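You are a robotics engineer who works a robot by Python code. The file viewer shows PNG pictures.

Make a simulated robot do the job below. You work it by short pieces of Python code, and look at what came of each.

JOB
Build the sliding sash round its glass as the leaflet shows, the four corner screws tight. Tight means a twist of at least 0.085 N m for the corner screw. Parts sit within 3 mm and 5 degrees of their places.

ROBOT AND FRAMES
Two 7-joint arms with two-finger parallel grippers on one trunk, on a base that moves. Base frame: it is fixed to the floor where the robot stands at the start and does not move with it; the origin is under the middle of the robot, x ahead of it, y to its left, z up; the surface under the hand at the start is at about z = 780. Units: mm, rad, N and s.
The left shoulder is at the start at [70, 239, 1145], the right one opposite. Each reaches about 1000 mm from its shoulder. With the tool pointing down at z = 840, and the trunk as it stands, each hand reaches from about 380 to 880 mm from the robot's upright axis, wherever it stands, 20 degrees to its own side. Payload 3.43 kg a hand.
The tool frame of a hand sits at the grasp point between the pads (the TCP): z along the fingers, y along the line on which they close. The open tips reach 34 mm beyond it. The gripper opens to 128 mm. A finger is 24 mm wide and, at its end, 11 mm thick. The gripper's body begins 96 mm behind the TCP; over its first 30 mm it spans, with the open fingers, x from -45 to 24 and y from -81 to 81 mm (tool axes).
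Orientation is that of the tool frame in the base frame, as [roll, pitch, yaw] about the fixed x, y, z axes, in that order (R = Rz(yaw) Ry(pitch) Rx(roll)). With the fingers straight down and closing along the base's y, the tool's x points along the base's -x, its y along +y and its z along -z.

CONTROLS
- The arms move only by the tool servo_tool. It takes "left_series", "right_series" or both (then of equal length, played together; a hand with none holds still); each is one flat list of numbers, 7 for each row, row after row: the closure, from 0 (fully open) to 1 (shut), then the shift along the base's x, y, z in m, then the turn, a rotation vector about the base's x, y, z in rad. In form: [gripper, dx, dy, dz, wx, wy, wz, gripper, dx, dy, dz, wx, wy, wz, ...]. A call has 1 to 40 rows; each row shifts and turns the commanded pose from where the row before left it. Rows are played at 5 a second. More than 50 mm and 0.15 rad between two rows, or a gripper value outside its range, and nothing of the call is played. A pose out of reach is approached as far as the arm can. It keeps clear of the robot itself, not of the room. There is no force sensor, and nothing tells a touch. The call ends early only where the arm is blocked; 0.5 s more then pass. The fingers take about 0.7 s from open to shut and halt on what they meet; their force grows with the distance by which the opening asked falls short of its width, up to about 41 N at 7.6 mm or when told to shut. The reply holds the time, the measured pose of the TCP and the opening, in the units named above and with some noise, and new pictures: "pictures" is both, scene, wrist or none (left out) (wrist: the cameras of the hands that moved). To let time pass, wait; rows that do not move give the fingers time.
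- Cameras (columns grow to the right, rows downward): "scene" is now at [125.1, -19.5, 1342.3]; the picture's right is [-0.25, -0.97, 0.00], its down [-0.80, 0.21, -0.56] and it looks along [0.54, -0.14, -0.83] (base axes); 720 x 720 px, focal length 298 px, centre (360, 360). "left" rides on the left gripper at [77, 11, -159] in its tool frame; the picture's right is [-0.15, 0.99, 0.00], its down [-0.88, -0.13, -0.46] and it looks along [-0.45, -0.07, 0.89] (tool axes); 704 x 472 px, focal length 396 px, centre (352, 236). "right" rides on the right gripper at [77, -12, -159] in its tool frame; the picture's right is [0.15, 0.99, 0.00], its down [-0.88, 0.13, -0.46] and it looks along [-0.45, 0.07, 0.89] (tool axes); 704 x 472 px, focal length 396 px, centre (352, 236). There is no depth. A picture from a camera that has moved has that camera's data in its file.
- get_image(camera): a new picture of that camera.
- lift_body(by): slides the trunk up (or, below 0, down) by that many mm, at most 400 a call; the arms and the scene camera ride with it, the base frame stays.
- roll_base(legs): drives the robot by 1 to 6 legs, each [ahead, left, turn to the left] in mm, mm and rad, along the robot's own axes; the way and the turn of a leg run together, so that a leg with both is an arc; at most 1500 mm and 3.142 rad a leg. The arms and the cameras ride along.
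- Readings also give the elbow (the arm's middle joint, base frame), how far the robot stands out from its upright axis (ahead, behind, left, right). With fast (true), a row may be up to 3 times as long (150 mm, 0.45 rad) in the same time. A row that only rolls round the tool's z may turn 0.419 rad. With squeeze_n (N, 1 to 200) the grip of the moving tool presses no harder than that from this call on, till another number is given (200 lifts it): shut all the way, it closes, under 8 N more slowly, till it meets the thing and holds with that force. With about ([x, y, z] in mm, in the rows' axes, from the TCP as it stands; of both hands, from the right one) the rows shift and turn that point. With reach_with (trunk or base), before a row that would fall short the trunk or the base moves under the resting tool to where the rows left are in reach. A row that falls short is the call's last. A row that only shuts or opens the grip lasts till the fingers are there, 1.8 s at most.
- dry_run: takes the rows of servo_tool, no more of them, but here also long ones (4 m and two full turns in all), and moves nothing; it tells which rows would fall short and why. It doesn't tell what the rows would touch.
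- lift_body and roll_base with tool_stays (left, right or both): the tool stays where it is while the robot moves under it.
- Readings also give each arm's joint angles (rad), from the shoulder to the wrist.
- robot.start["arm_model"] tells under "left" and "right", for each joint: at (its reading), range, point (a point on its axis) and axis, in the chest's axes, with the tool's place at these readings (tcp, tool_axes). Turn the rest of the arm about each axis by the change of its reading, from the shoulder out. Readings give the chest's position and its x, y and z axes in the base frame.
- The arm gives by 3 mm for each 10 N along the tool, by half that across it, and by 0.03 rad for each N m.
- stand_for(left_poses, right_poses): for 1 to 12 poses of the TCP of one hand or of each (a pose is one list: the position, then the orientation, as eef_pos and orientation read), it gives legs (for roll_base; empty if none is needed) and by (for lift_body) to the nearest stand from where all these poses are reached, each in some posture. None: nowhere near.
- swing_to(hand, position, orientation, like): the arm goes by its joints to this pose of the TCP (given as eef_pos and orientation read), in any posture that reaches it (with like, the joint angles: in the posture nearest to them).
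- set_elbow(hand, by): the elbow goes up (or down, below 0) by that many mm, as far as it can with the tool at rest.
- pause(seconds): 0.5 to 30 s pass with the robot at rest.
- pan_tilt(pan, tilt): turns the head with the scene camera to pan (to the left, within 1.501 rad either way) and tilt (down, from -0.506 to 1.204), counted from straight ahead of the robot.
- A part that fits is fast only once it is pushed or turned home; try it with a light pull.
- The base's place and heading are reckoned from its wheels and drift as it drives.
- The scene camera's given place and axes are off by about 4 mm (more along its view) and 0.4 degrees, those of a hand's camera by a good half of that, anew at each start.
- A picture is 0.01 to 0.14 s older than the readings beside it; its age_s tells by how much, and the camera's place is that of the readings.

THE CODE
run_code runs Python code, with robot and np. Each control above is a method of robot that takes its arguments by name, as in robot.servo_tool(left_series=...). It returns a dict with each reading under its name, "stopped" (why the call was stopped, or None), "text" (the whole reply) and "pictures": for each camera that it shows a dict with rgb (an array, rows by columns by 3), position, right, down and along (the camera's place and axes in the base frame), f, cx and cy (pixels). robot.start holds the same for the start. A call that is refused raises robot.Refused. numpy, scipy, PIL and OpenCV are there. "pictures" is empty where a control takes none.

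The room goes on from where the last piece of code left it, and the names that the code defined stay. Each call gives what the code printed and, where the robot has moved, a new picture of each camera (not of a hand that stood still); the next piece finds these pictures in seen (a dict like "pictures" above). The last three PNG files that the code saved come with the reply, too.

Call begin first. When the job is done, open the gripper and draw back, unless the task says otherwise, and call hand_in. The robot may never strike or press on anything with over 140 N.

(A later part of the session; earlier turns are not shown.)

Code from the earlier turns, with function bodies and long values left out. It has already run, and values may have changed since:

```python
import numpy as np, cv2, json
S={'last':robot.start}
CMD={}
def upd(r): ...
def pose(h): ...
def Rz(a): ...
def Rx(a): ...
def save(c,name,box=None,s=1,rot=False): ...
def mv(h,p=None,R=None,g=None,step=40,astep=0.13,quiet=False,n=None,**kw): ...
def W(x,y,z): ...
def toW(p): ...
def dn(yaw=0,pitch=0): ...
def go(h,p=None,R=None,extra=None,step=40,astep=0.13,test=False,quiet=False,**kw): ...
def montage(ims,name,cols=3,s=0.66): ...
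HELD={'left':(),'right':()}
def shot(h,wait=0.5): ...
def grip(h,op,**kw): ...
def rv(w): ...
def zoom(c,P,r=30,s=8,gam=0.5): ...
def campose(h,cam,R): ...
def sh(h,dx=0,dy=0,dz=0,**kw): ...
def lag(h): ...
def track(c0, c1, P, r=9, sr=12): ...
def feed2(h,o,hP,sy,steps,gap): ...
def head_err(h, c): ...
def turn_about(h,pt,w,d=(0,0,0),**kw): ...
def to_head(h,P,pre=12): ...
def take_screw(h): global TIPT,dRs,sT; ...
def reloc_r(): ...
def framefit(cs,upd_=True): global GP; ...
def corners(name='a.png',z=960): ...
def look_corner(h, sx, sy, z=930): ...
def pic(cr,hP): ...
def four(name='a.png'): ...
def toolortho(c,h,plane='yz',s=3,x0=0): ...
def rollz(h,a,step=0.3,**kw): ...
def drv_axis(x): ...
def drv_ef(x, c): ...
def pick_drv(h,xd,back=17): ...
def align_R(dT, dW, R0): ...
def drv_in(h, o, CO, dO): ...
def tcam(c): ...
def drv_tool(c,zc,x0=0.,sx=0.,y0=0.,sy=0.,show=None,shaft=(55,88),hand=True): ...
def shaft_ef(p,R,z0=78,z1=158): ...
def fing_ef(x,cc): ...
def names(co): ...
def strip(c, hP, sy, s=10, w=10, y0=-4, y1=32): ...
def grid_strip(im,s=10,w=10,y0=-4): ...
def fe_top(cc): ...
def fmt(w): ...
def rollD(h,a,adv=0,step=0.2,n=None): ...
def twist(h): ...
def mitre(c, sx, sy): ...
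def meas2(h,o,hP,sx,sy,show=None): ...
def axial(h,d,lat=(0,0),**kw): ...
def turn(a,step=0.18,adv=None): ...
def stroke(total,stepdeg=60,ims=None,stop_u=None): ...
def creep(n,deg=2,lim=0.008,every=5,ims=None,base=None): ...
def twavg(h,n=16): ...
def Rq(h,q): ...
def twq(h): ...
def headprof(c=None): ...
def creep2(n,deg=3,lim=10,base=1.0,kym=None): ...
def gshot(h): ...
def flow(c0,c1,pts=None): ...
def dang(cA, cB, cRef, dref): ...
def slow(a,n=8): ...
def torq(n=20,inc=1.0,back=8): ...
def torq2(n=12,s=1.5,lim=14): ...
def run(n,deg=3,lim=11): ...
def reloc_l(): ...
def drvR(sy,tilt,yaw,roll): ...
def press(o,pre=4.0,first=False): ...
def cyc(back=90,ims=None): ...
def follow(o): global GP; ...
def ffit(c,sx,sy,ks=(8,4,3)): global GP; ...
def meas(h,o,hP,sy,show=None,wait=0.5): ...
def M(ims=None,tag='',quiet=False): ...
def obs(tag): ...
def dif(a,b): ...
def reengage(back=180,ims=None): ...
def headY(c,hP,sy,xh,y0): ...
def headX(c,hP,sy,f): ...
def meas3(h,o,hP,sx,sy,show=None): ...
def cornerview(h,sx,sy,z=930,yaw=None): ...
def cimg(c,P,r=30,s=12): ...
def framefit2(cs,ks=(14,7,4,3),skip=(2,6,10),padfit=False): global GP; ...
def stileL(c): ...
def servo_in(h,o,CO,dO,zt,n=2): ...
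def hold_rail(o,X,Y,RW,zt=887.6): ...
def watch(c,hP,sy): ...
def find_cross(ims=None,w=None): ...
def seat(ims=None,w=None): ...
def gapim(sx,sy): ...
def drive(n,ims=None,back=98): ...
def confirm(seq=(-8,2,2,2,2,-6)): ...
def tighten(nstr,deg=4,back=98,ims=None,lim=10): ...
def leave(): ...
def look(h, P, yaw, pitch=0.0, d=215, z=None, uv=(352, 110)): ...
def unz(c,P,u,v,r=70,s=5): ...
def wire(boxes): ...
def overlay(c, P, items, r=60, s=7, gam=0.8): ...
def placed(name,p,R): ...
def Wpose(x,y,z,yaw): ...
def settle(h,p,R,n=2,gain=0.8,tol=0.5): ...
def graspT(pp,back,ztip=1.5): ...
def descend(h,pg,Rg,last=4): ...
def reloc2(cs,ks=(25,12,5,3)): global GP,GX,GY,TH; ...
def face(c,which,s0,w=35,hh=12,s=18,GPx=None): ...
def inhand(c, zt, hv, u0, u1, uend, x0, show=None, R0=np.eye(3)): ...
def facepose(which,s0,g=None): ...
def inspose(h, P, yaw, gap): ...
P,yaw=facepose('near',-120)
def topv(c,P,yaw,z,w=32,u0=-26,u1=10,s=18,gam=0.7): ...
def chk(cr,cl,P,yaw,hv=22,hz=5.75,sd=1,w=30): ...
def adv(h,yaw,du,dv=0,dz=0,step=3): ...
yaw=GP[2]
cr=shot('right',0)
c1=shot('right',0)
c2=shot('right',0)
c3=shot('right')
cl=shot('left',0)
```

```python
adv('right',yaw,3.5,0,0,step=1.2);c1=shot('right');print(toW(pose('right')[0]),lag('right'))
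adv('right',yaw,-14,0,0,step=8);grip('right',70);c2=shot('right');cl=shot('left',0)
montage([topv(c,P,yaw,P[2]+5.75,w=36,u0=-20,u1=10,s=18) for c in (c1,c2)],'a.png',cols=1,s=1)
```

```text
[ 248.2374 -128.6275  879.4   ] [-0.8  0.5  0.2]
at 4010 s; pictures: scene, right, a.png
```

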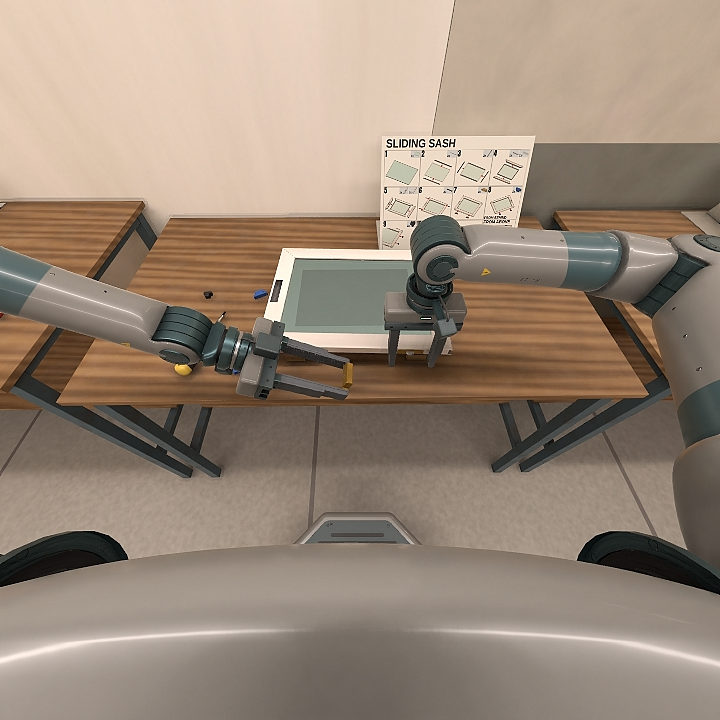

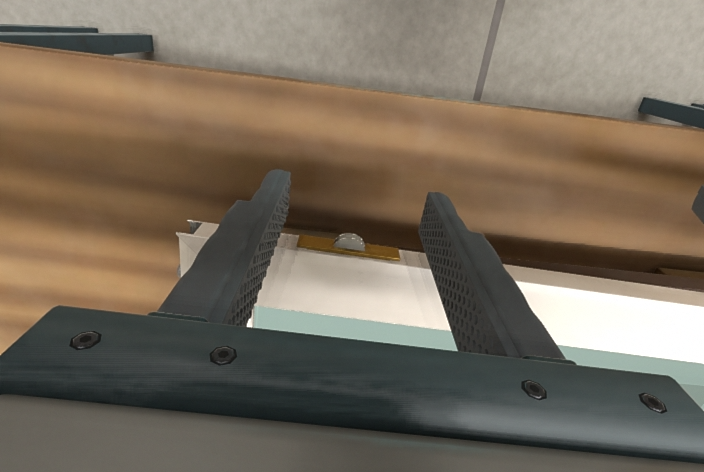

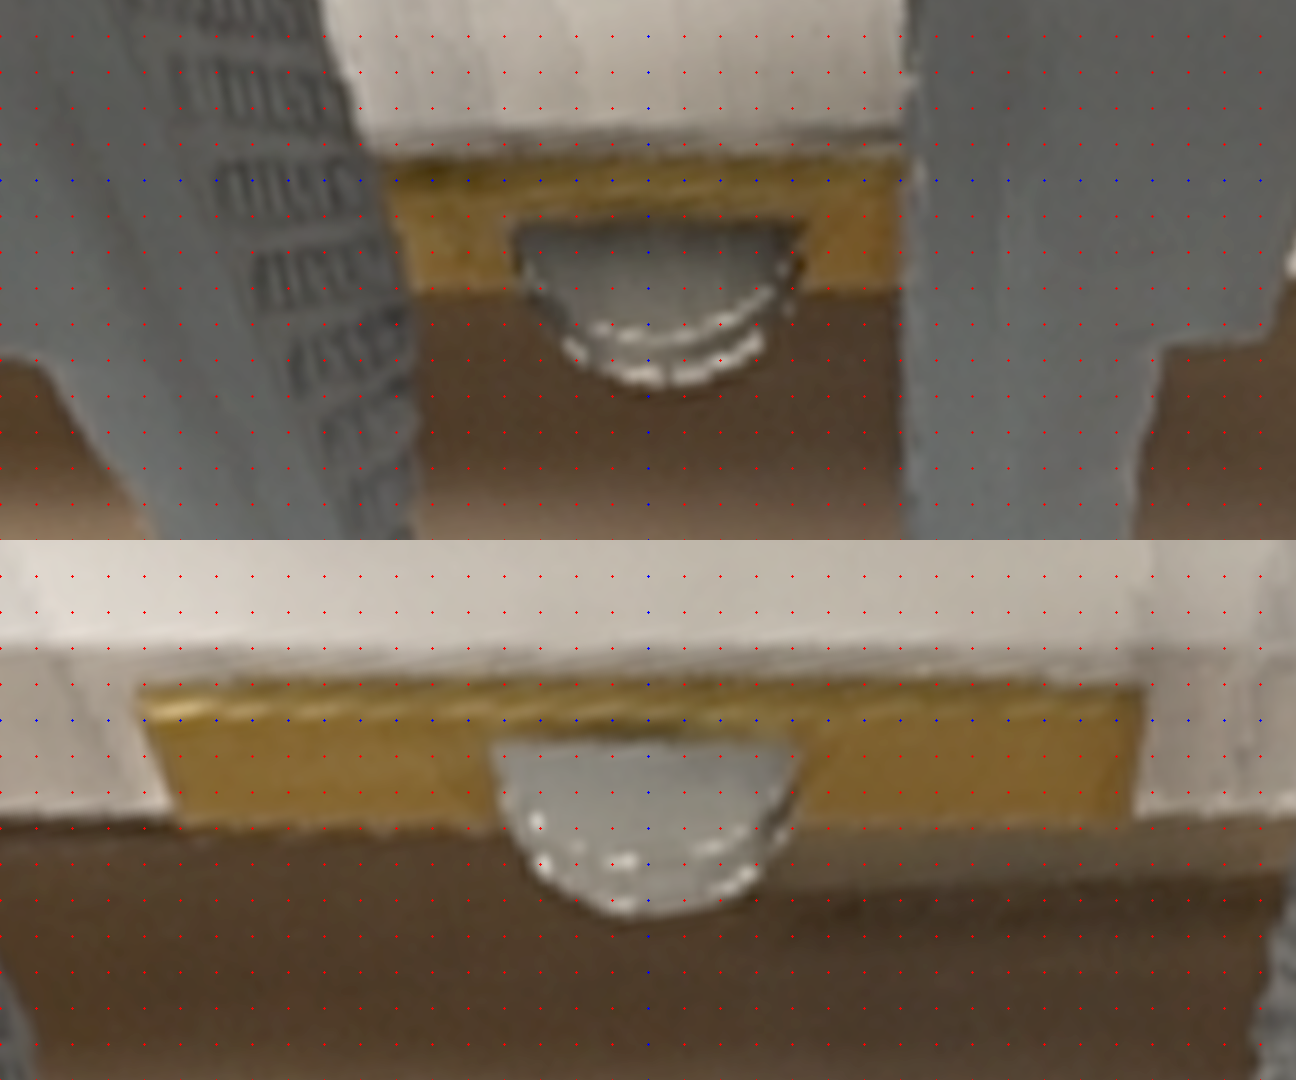

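```python
HELD['right']=()
go('left',W(230,110,960),dn(-0.6,0.45),extra=0,quiet=True)
go('left',W(250,110,940),dn(0,0.2),extra=0,quiet=True)
sh('right',0,0,70,quiet=True)
cs=[shot('left'),shot('right',0)]
framefit2(cs,ks=(8,4,3),skip=())
P,yaw=facepose('near',119.5);p,R=inspose('left',P,yaw,26);p=p+W(0,0,0.7);print(toW(p))
go('left',p+W(0,0,35),R,extra=0);go('left',p,R,step=12,extra=0);settle('left',p,R)
go('right',W(230,-122,960),dn(0.6,0.45),extra=0,quiet=True)
pr,Rr_=campose('right',W(190,-230,915),dn(1.6,1.1));print(toW(pr))
go('right',pr,Rr_,extra=0)
cr=shot('right');cl=shot('left',0);chk(cl,cr,P,yaw,sd=-1)
```

```text
fit [437.1541 -16.9347  -0.0439] +- [0.063 0.317 0.001] res 0.32 [(0, 0, 3), (0, 2, 2), (0, 3, 25), (0, 7, 20), (0, 11, 16), (1, 3, 20), (1, 7, 17), (1, 11, 21)]
rel jig [ 3.4605 -2.3747 -0.0439]
[240.4499 111.5556 880.1592]
left W [241.  111.3 913.9] err [ 0.5 -0.3 -1.3] [ 0.002 -0.002  0.003] q [ 1.81  0.58 -1.94  2.18 -1.54  1.27 -1.61] t 4017.3
left W [240.5 111.1 880.2] err [ 0.1 -0.5  0. ] [ 0.002 -0.002  0.003] q [ 1.74  0.57 -1.96  2.17 -1.62  1.24 -1.59] t 4018.3
left W [240.5 111.1 880.2] err [ 0.1 -0.5  0. ] [ 0.003 -0.001  0.003]
[171.0399 -52.9531 911.671 ]
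right W [172.3 -53.4 911.9] err [ 1.3 -0.4  0.2] [ 0.     0.001 -0.002] q [ 1.8   0.75 -2.42  2.3  -2.07 -0.15 -3.03] t 4023.1
at 4024 s; pictures: scene, right, left, a.png
```

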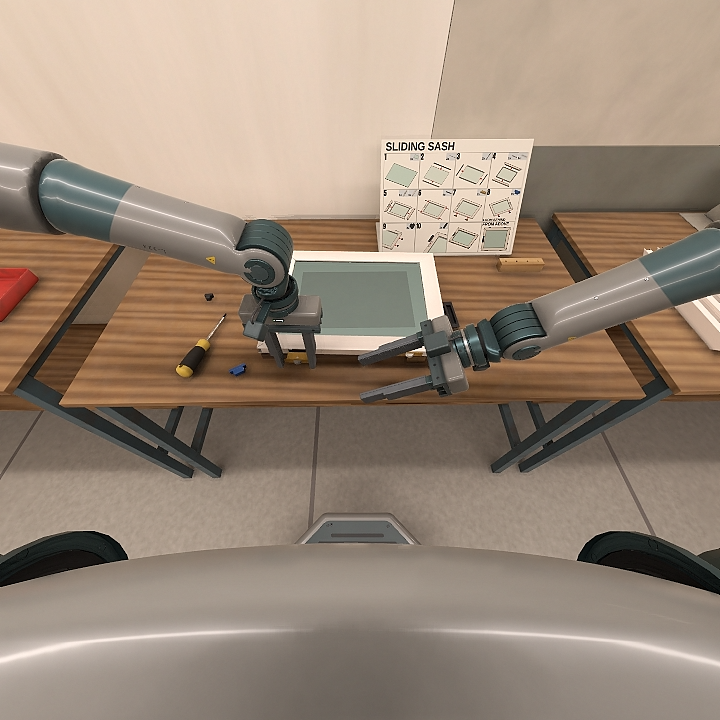

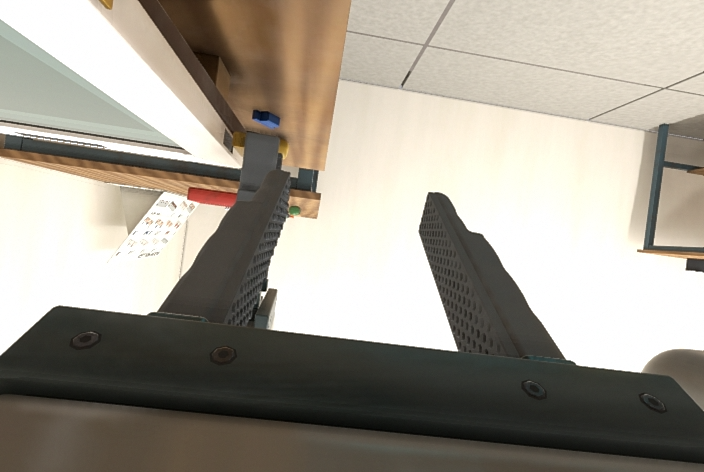

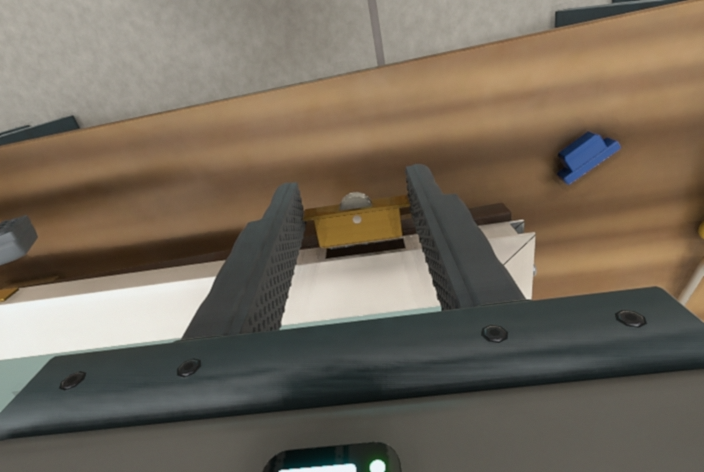

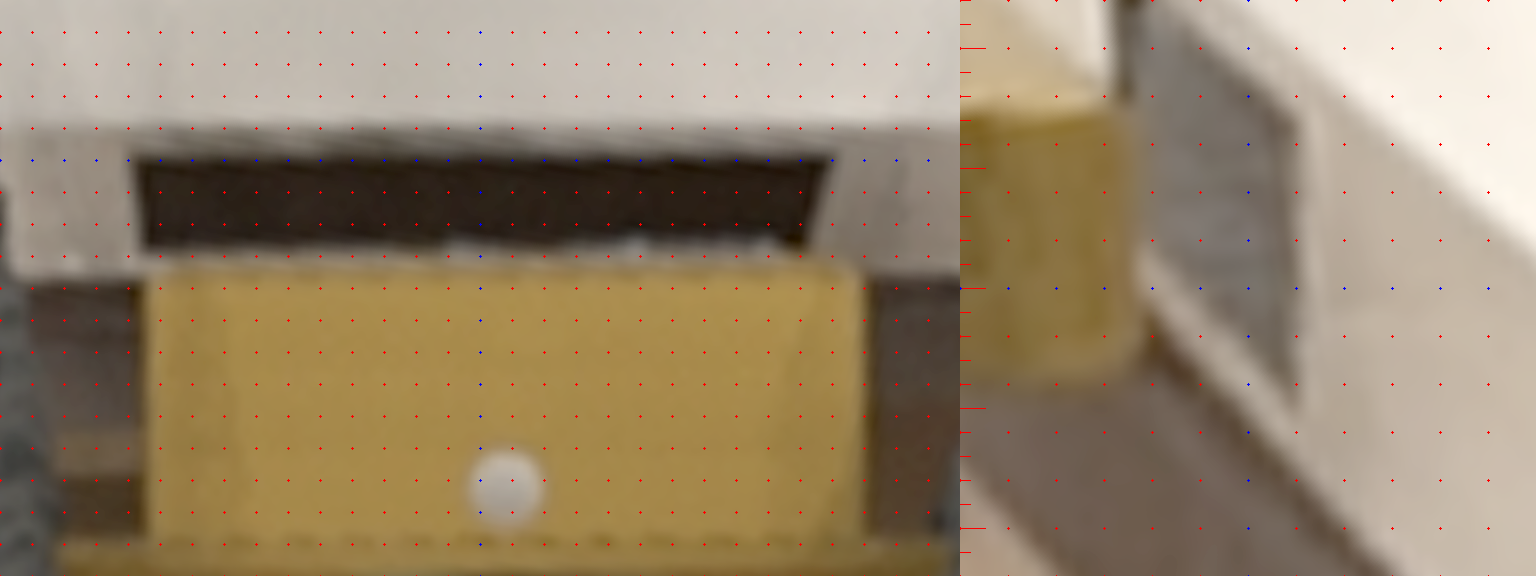

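```python
adv('left',yaw,3.5,1.4,-0.9)
cr=shot('right');cl=shot('left',0);chk(cl,cr,P,yaw,sd=-1);print(toW(pose('left')[0]),lag('left'))
```

```text
[243.6072 111.9838 878.4   ] [-0.4 -0.8 -0.9]
at 4025 s; pictures: scene, left, a.png
```

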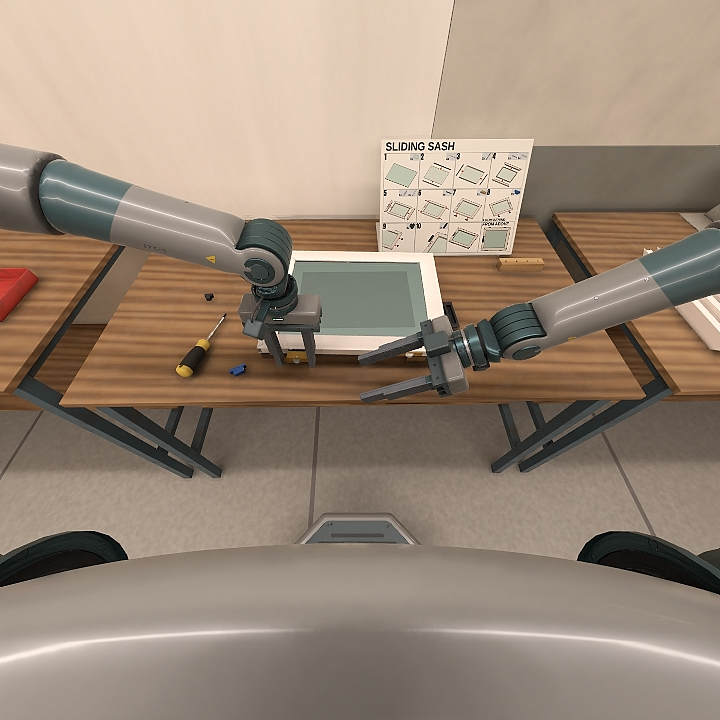

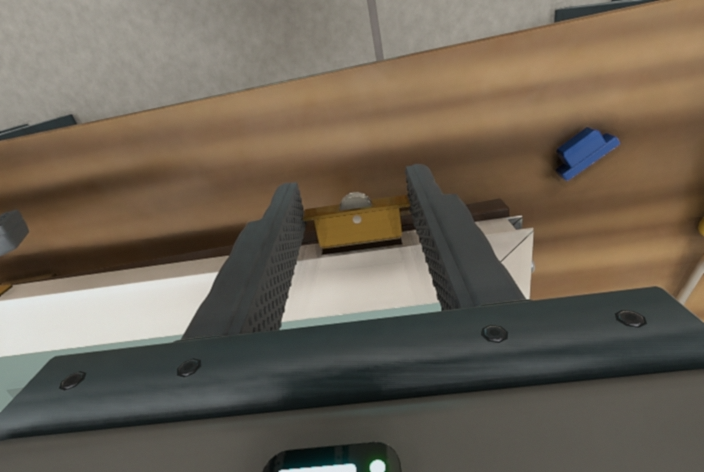

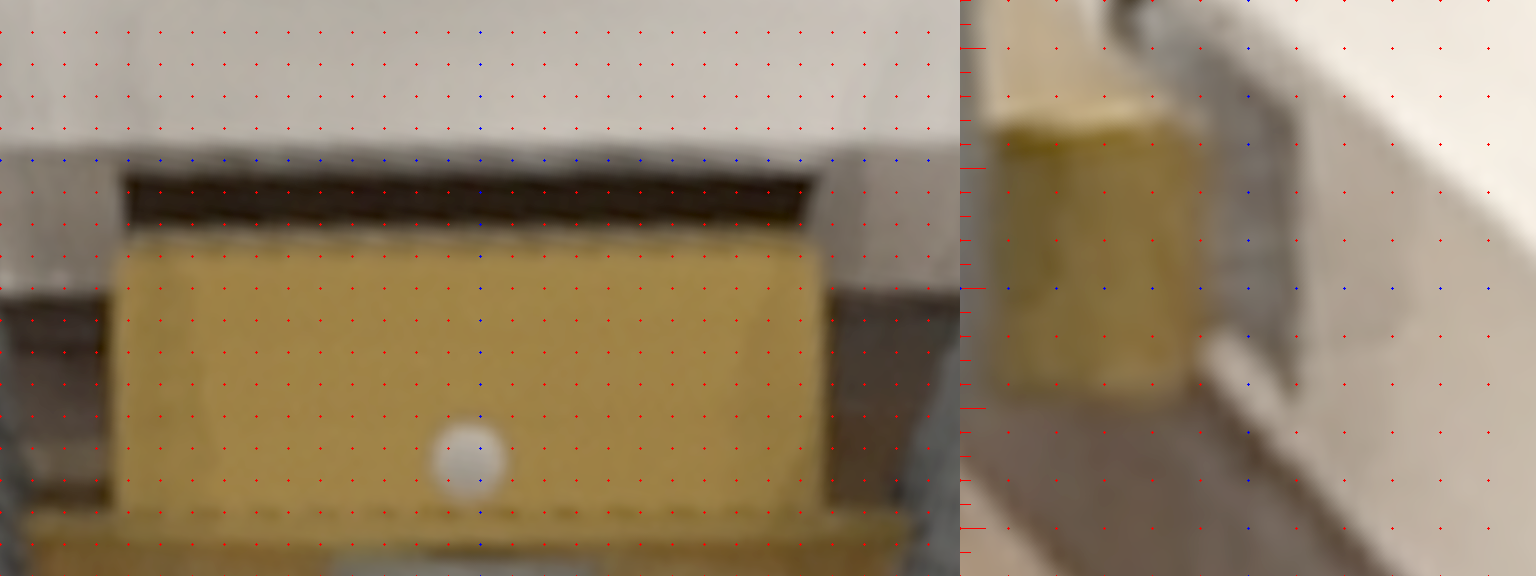

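```python
adv('left',yaw,7,0,0,step=1.5);c1=shot('left')
adv('left',yaw,7,0,0,step=1.5);c2=shot('left');print(toW(pose('left')[0]),lag('left'))
montage([topv(c,P,yaw,P[2]+5.75,w=36,u0=-30,u1=10,s=10) for c in (c1,c2)],'a.png',cols=2,s=1)
```

```text
[258.1751 111.4568 879.8   ] [ 0.2 -0.7  0.5]
at 4029 s; pictures: scene, left, a.png
```

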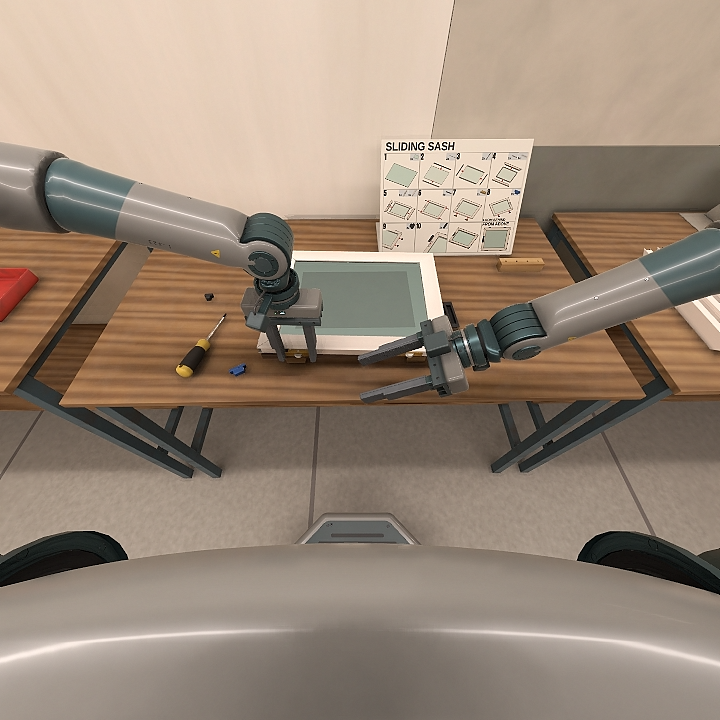

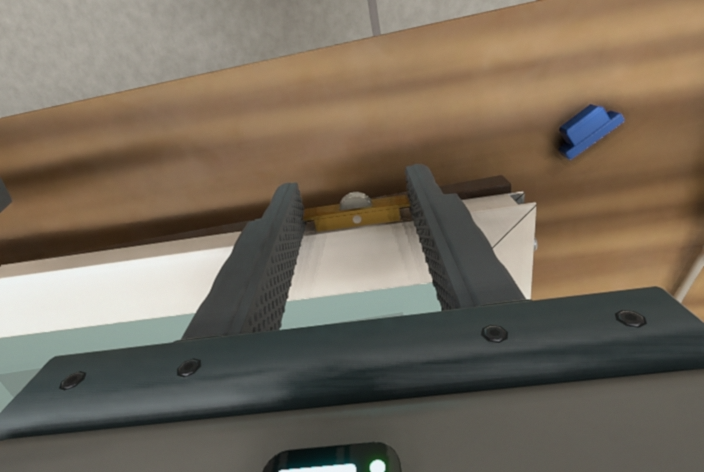

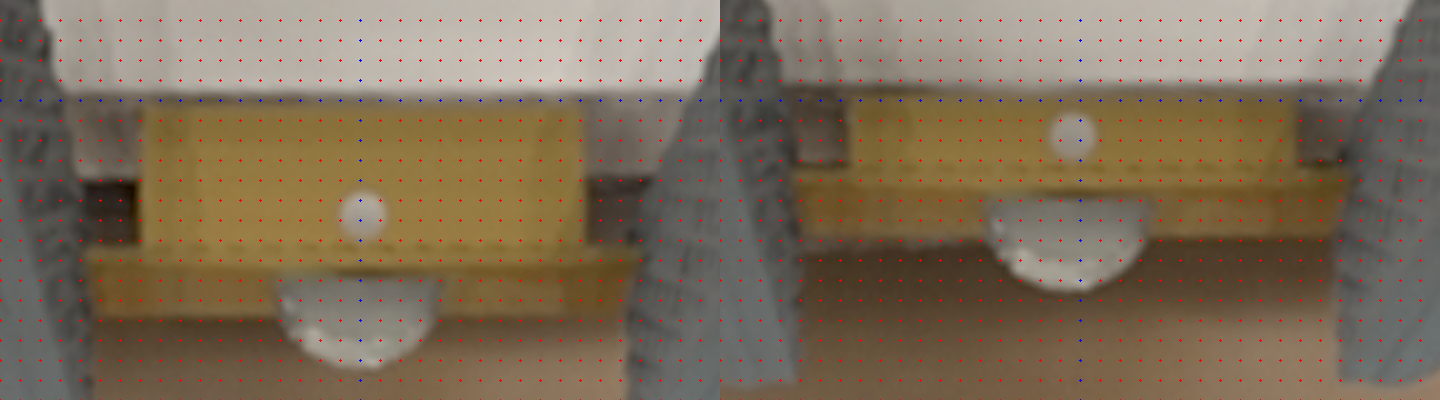

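```python
grip('left',64,squeeze_n=200);HELD['left']=()
adv('left',yaw,-13,0,0,step=8);grip('left',28)
adv('left',yaw,13.5,0,0,step=2);c1=shot('left');print(toW(pose('left')[0]),lag('left'))
adv('left',yaw,-14,0,0,step=8);grip('left',70);c2=shot('left')
montage([topv(c,P,yaw,P[2]+5.75,w=36,u0=-20,u1=10,s=18) for c in (c1,c2)],'a.png',cols=1,s=1)
```

```text
[257.4179 110.2623 878.4   ] [-1.1 -1.9 -0.9]
at 4035 s; pictures: scene, left, a.png
```

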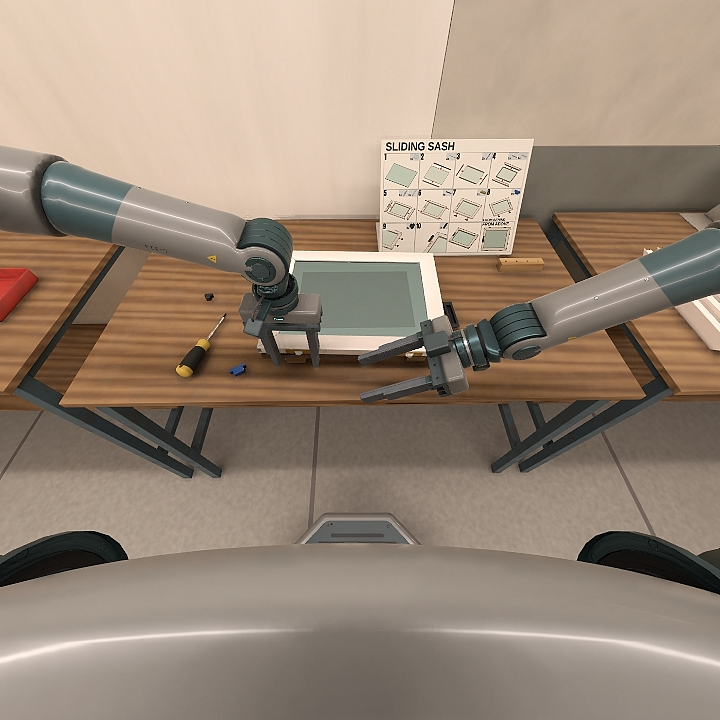

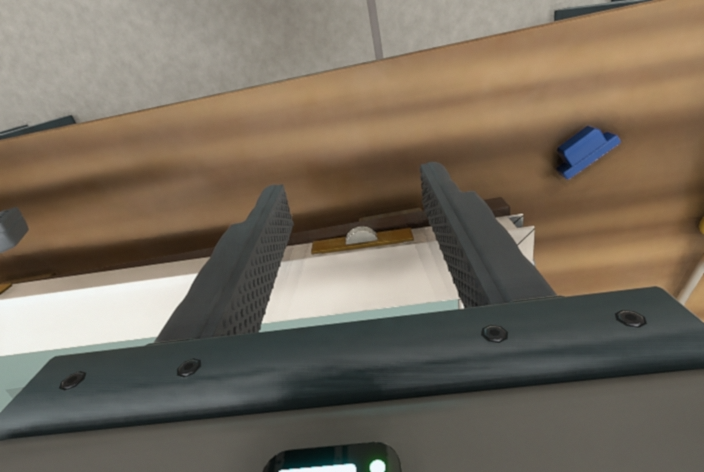

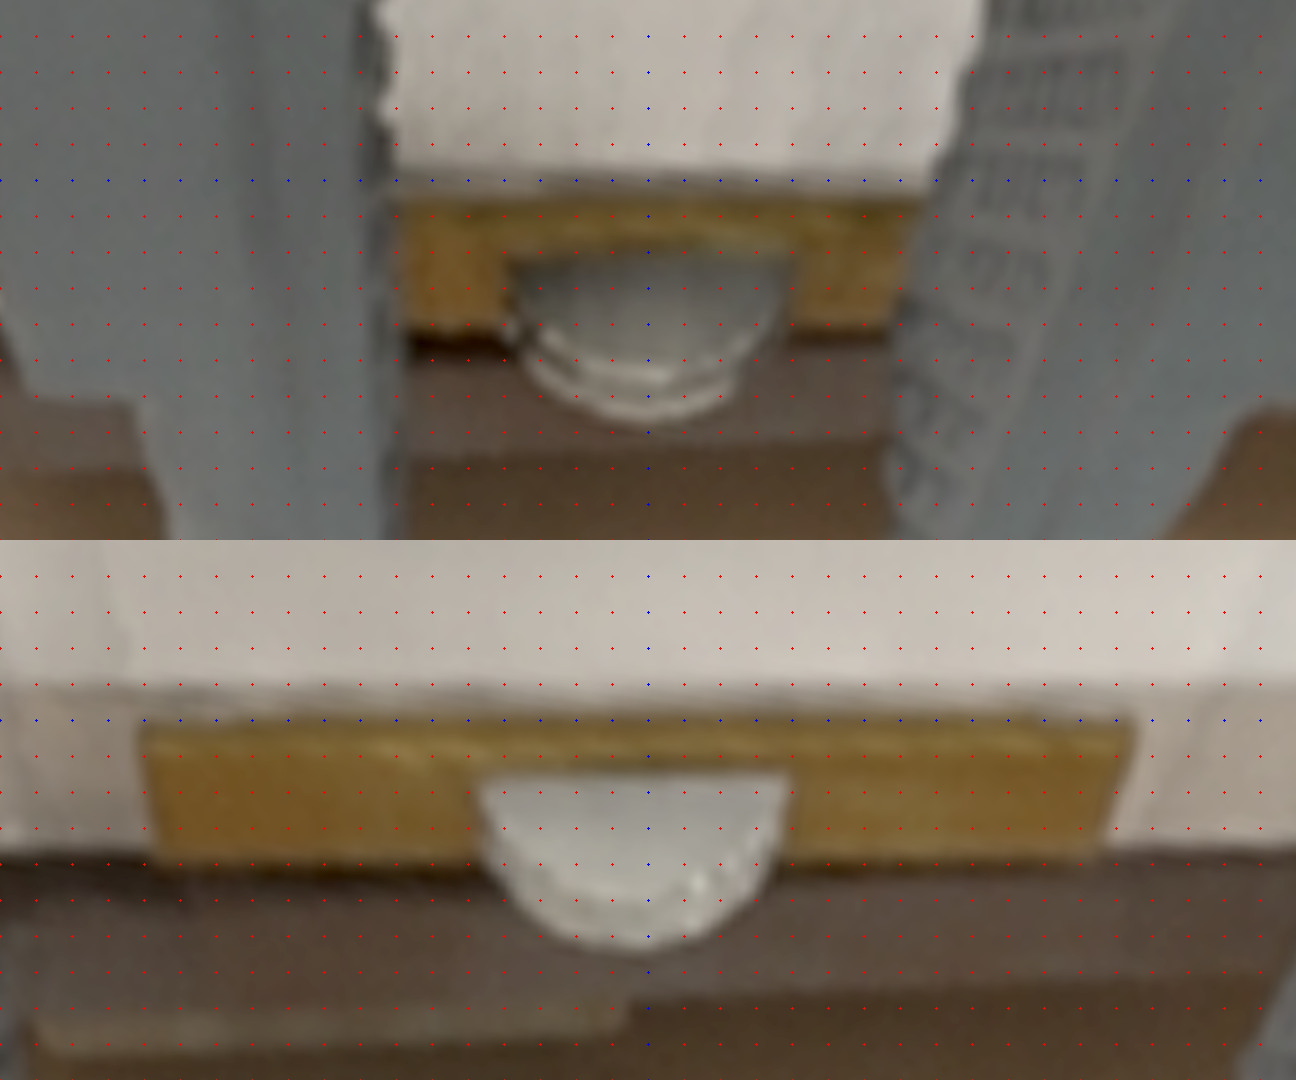

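```python
def sqpose(P,yaw,out,sgn,tilt=0.2,zin=854.0):
    u=np.array([np.cos(yaw),np.sin(yaw),0]);v=np.array([-np.sin(yaw),np.cos(yaw),0])
    R=rv(-tilt*W(*v))@dn(yaw+sgn*np.pi/2)
    w=40+out;tip=np.array([P[0],P[1],zin-0.5*w*np.tan(tilt)])+u*(40-out)/2
    return W(*tip)-R@[0,0,34.7],R
go('right',W(230,-140,960),dn(0.6,0.45),extra=0,quiet=True)
go('right',W(300,-200,960),dn(-0.5,0.1),extra=0,quiet=True)
sh('left',0,0,50,quiet=True)
grip('left',64)
p,R=sqpose(P,yaw,8.5,+1);print(toW(p))
go('left',p+W(0,0,35),R,extra=0);settle('left',p+W(0,0,25),R)
c=shot('left');cr=shot('right',0);framefit2([c,cr],ks=(6,4,3),skip=())
save(topv(c,P,yaw,P[2]+9,w=40,u0=-30,u1=60,s=10),'a.png')
```

```text
[280.9642 109.5466 883.0926]
left W [280.1 107.7 916.4] err [-0.8 -1.9 -1.7] [-0.001 -0.     0.002] q [ 1.8   0.58 -1.93  2.2  -1.77  1.27  0.05] t 4044.6
left W [281.  108.7 908.2] err [ 0.1 -0.9  0.1] [ 0.007 -0.001 -0.001]
fit [437.2662 -14.7758  -0.0384] +- [0.057 0.131 0.001] res 0.33 [(0, 2, 13), (0, 3, 8), (0, 7, 8), (0, 11, 13), (1, 0, 19), (1, 3, 11), (1, 7, 11), (1, 11, 16)]
rel jig [ 3.5725 -0.2158 -0.0384]
at 4047 s; pictures: scene, right, left, a.png
```

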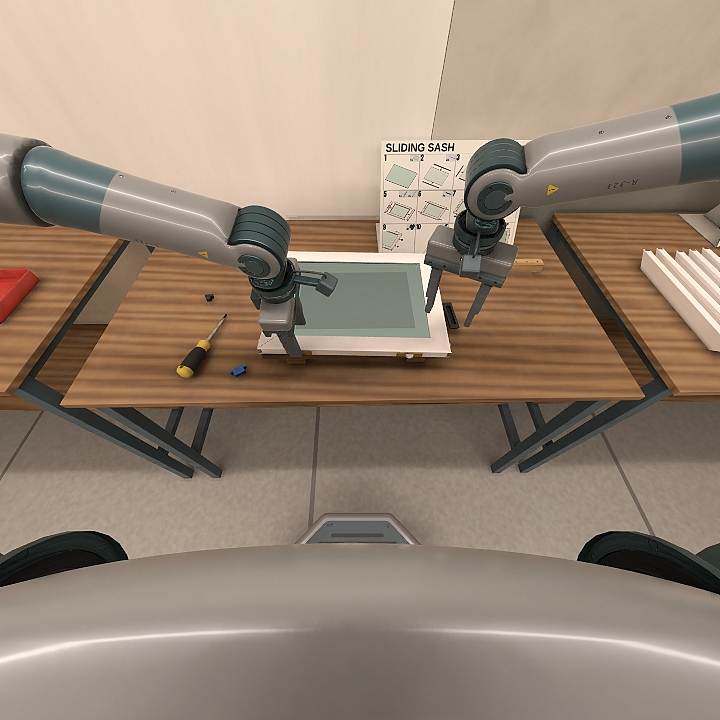

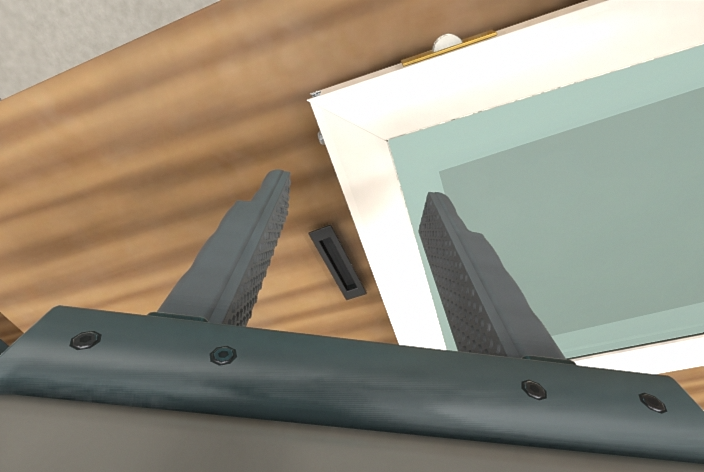

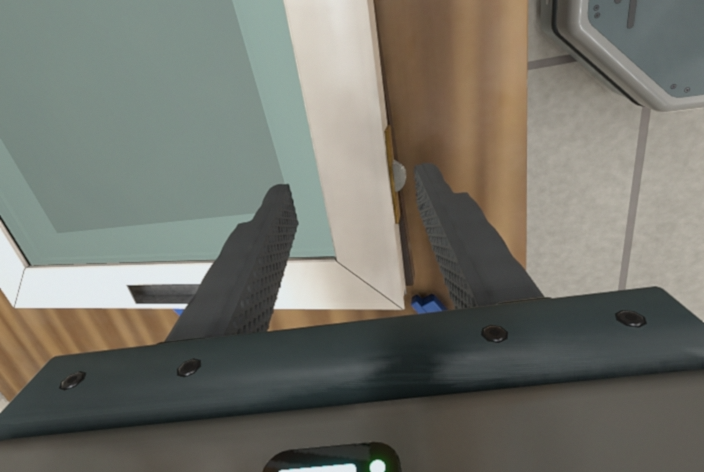

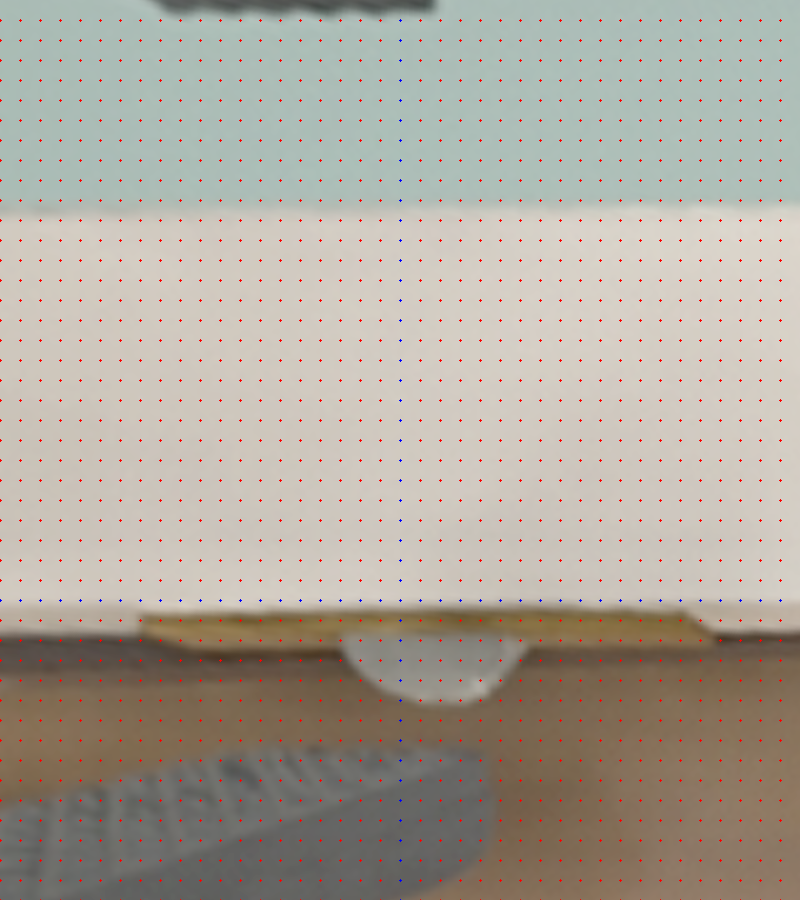

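```python
def pinch(h,p,R,op,n=30):
    descend(h,p,R);c0=shot(h,0)
    o1=grip(h,0,squeeze_n=n);upd(robot.pause(seconds=1.0));print('open',o1,S['last'][h+'_opening'],toW(pose(h)[0]),lag(h))
    c1=shot(h,0);grip(h,op,squeeze_n=200);sh(h,0,0,25,step=10,quiet=True);c2=shot(h);return c0,c1,c2
P,yaw=facepose('near',119.5);p,R=sqpose(P,yaw,8.5,+1)
cc3=pinch('left',p,R,64)
montage([zoom(c,W(*P)+W(10,0,0),r=70,s=4,gam=0.8) for c in cc3],'a.png',cols=3,s=1)
```

```text
left W [280.8 110.6 886.1] err [ 0.4 -0.3 -1. ] [-0.002  0.    -0.006]
left down [279.7 111.1 884.4] err [-0.7  0.3  1.3] [-0.002  0.    -0.006]
open 48.4 48.4 [281.1061 110.652  884.1   ] [ 1.2 -1.7  0.3]
at 4060 s; pictures: scene, a.png
```

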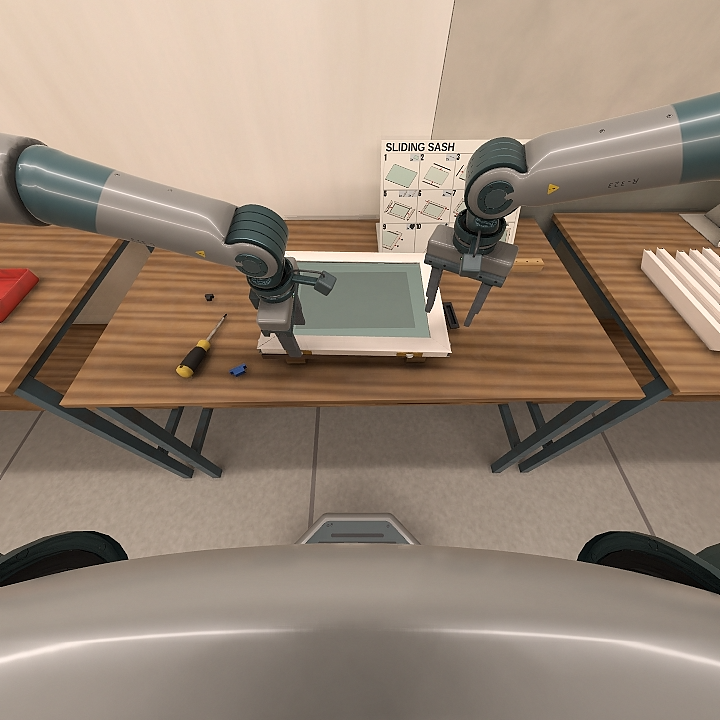

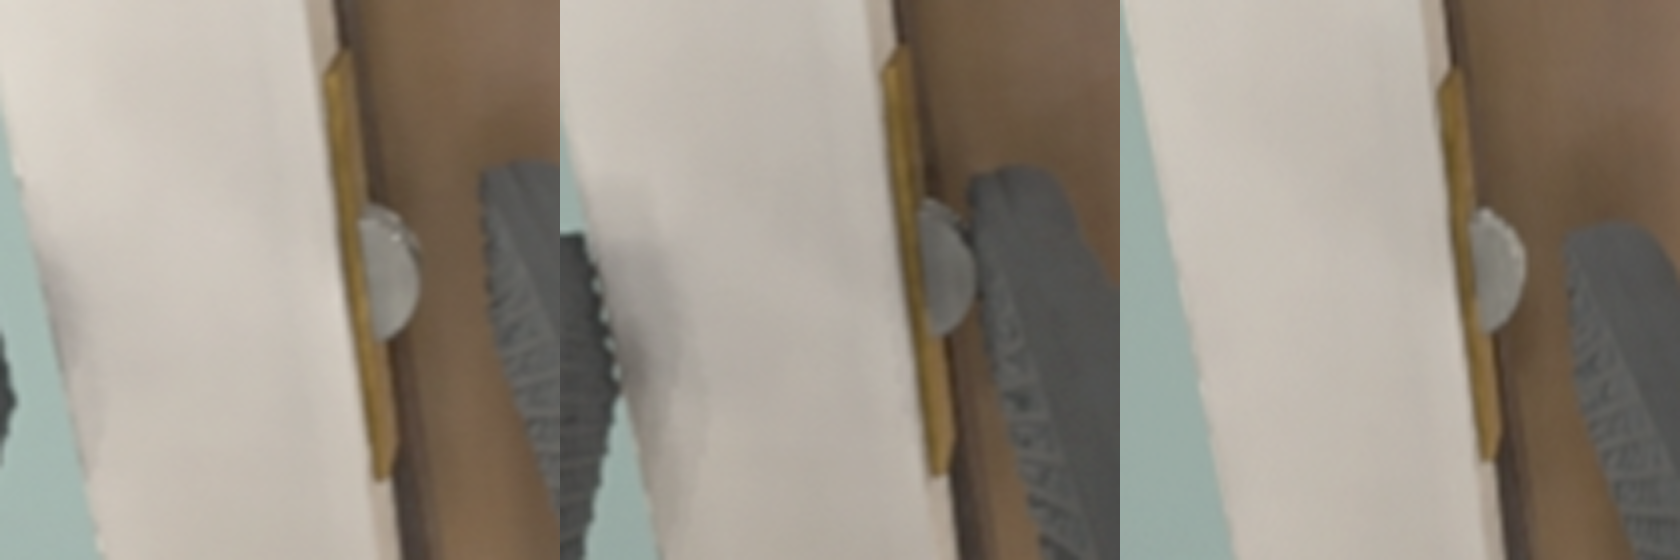

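```python
grip('left',66)
p=W(*(P-Rz(yaw)@[12.2,0,0]))+W(0,0,32);R=dn(yaw)
go('left',p+W(-8,0,35),R,extra=0,quiet=True);go('left',p+W(-8,0,0),R,extra=0,step=12,quiet=True);settle('left',p+W(-5,0,0),R)
c=shot('left');framefit2([c,shot('right',0)],ks=(6,4,3),skip=())
P,yaw=facepose('near',119.5);p=W(*(P-Rz(yaw)@[12.0,0,0]))+W(0,0,32)
mv('left',CMD['left'][0]+p-pose('left')[0],step=2);c0=shot('left')
print(grip('left',0,squeeze_n=2));upd(robot.pause(seconds=1.5));print(S['last']['left_opening']);c1=shot('left',0)
if S['last']['left_opening']>50:
    adv('left',yaw,-3,step=1);c2=shot('left');print(S['last']['left_opening'])
else: c2=c1
montage([topv(c,P,yaw,P[2]+5.75,w=36,u0=-20,u1=10,s=10) for c in (c0,c1,c2)],'a.png',cols=2,s=1)
```

```text
left W [252.9 112.8 881.7] err [-1.4  1.2  1.2] [ 0.001 -0.001  0.   ]
fit [436.288 -15.468  -0.042] +- [0.072 0.135 0.001] res 0.49 [(0, 3, 14), (0, 7, 13), (0, 11, 16), (1, 0, 19), (1, 3, 11), (1, 7, 12), (1, 11, 17)]
rel jig [ 2.5943 -0.908  -0.042 ]
left at [277.4  52.  880.4] err [-0.4 -1.4 -0. ] [ 0.003 -0.002  0.001] open 66.3 t 4068.7
55.6
55.6
55.7
at 4074 s; pictures: scene, left, a.png
```

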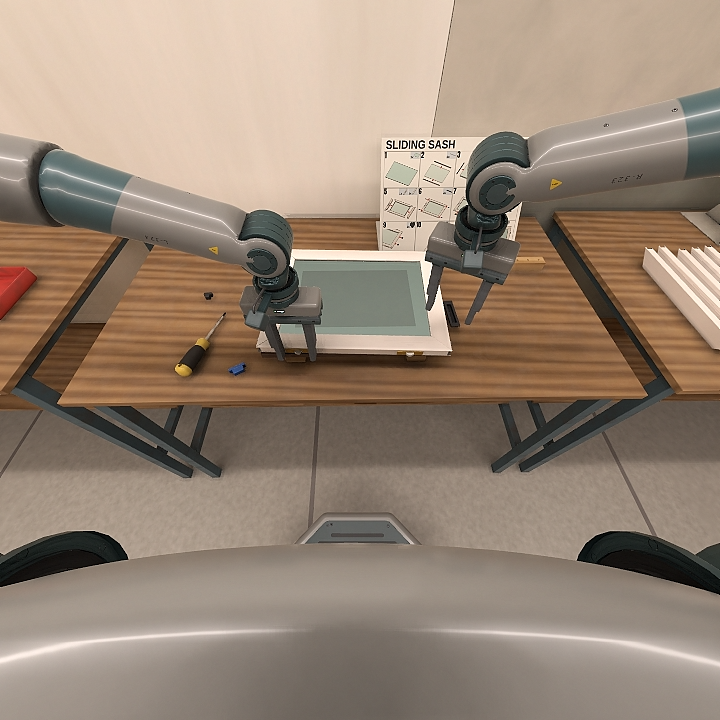

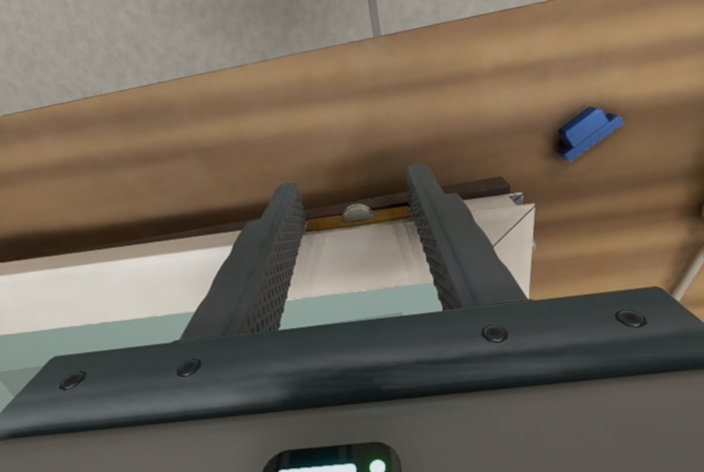

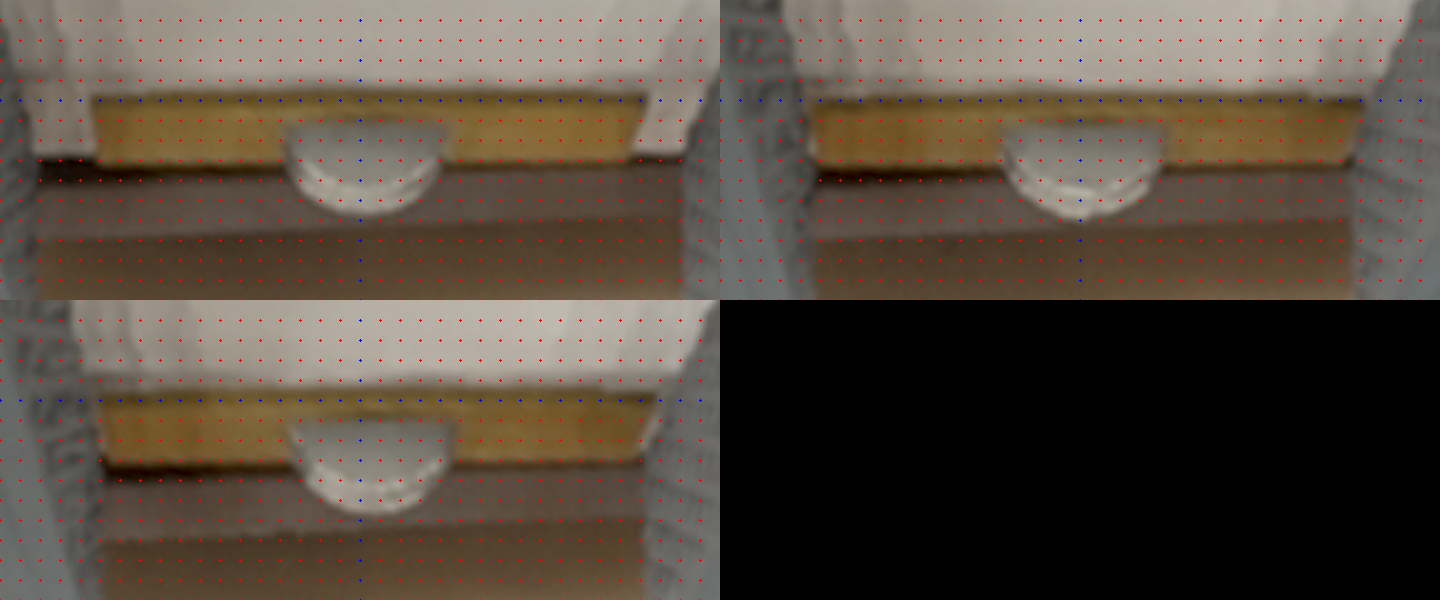

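```python
print(lag('left'));adv('left',yaw,-4,step=1);c2=shot('left');print(S['last']['left_opening'],lag('left'))
grip('left',66,squeeze_n=200);c3=shot('left',0)
montage([topv(c,P,yaw,P[2]+5.75,w=36,u0=-20,u1=10,s=10) for c in (c2,c3)],'a.png',cols=2,s=1)
```

```text
[ 1.4 -3.  -0.1]
33.7 [-0.2 -1.2  0.1]
at 4077 s; pictures: scene, left, a.png
```

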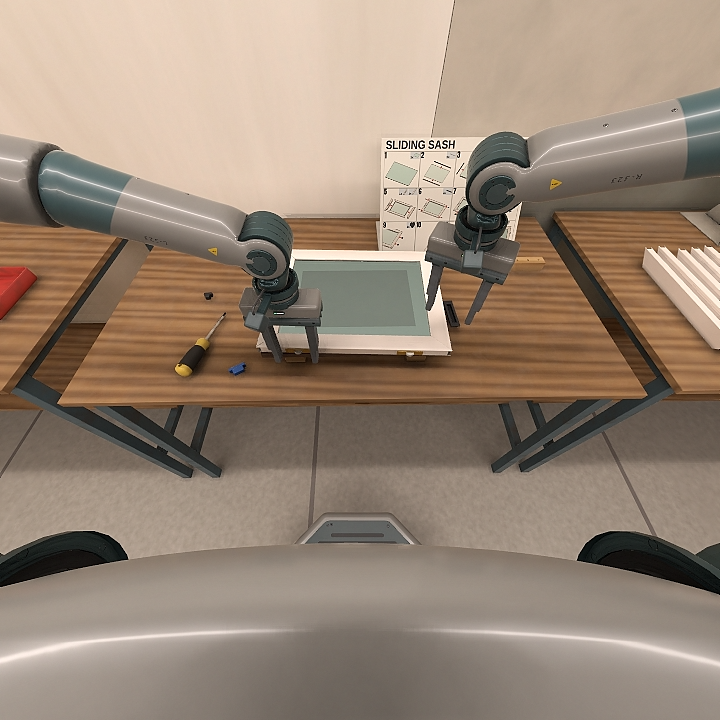

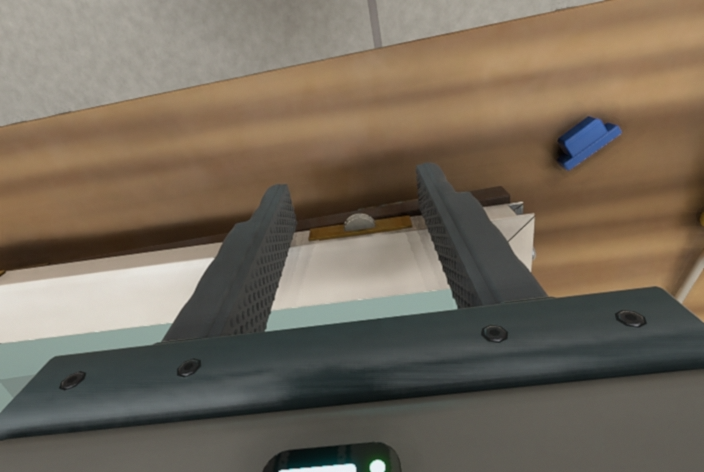

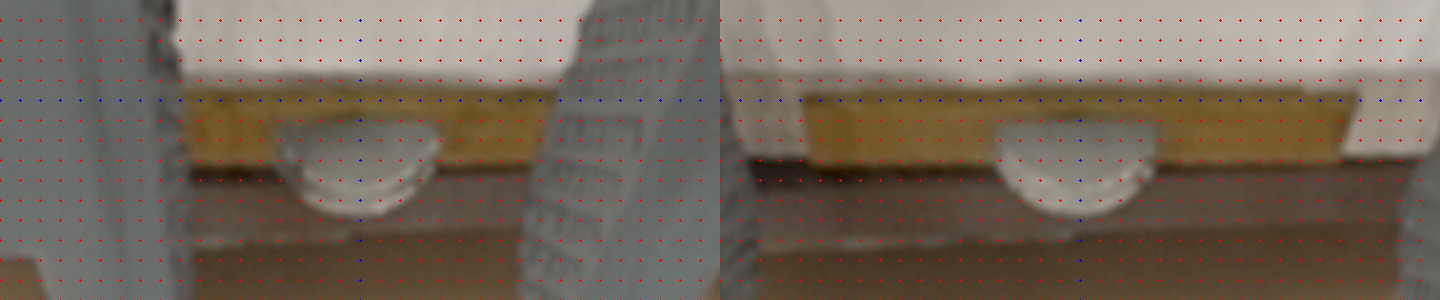

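```python
adv('left',yaw,-8,step=8);sh('left',0,0,70,quiet=True);go('left',W(310,200,960),dn(0.3,0.1),extra=0,quiet=True)
grip('right',64)
P,yaw=facepose('near',-120);p,R=sqpose(P,yaw,8.5,-1)
go('right',p+W(0,0,35),R,extra=0);settle('right',p+W(0,0,25),R,n=1)
framefit2([shot('right'),shot('left',0)],ks=(6,4,3),skip=())
P,yaw=facepose('near',-120);p,R=sqpose(P,yaw,8.5,-1)
cc3=pinch('right',p,R,64)
montage([zoom(c,W(*P)+W(10,0,0),r=70,s=4,gam=0.8) for c in cc3],'a.png',cols=3,s=1)
```

```text
right W [ 271.2 -128.8  917.9] err [ 1.4 -0.2 -0.2] [ 0.001  0.    -0.   ] q [ 1.86  0.52 -1.99  2.2  -1.74  1.23  0.14] t 4082.1
right W [ 269.1 -127.3  910.3] err [-0.7  1.2  2.2] [0.002 0.002 0.002]
fit [437.1242 -15.8907  -0.0375] +- [0.052 0.119 0.   ] res 0.38 [(0, 0, 19), (0, 3, 10), (0, 7, 10), (0, 11, 13), (1, 2, 17), (1, 3, 16), (1, 7, 15), (1, 10, 2), (1, 11, 16)]
rel jig [ 3.4305 -1.3307 -0.0375]
right W [ 271.4 -129.6  887.3] err [0.3 0.2 0.2] [-0.006  0.004 -0.005]
right down [ 271.  -130.5  883.1] err [-0.1 -0.8  0. ] [-0.006  0.004 -0.005]
open 48.4 48.4 [ 271.3417 -129.291   882.2   ] [ 0.5  1.4 -1.2]
at 4096 s; pictures: scene, right, left, a.png
```

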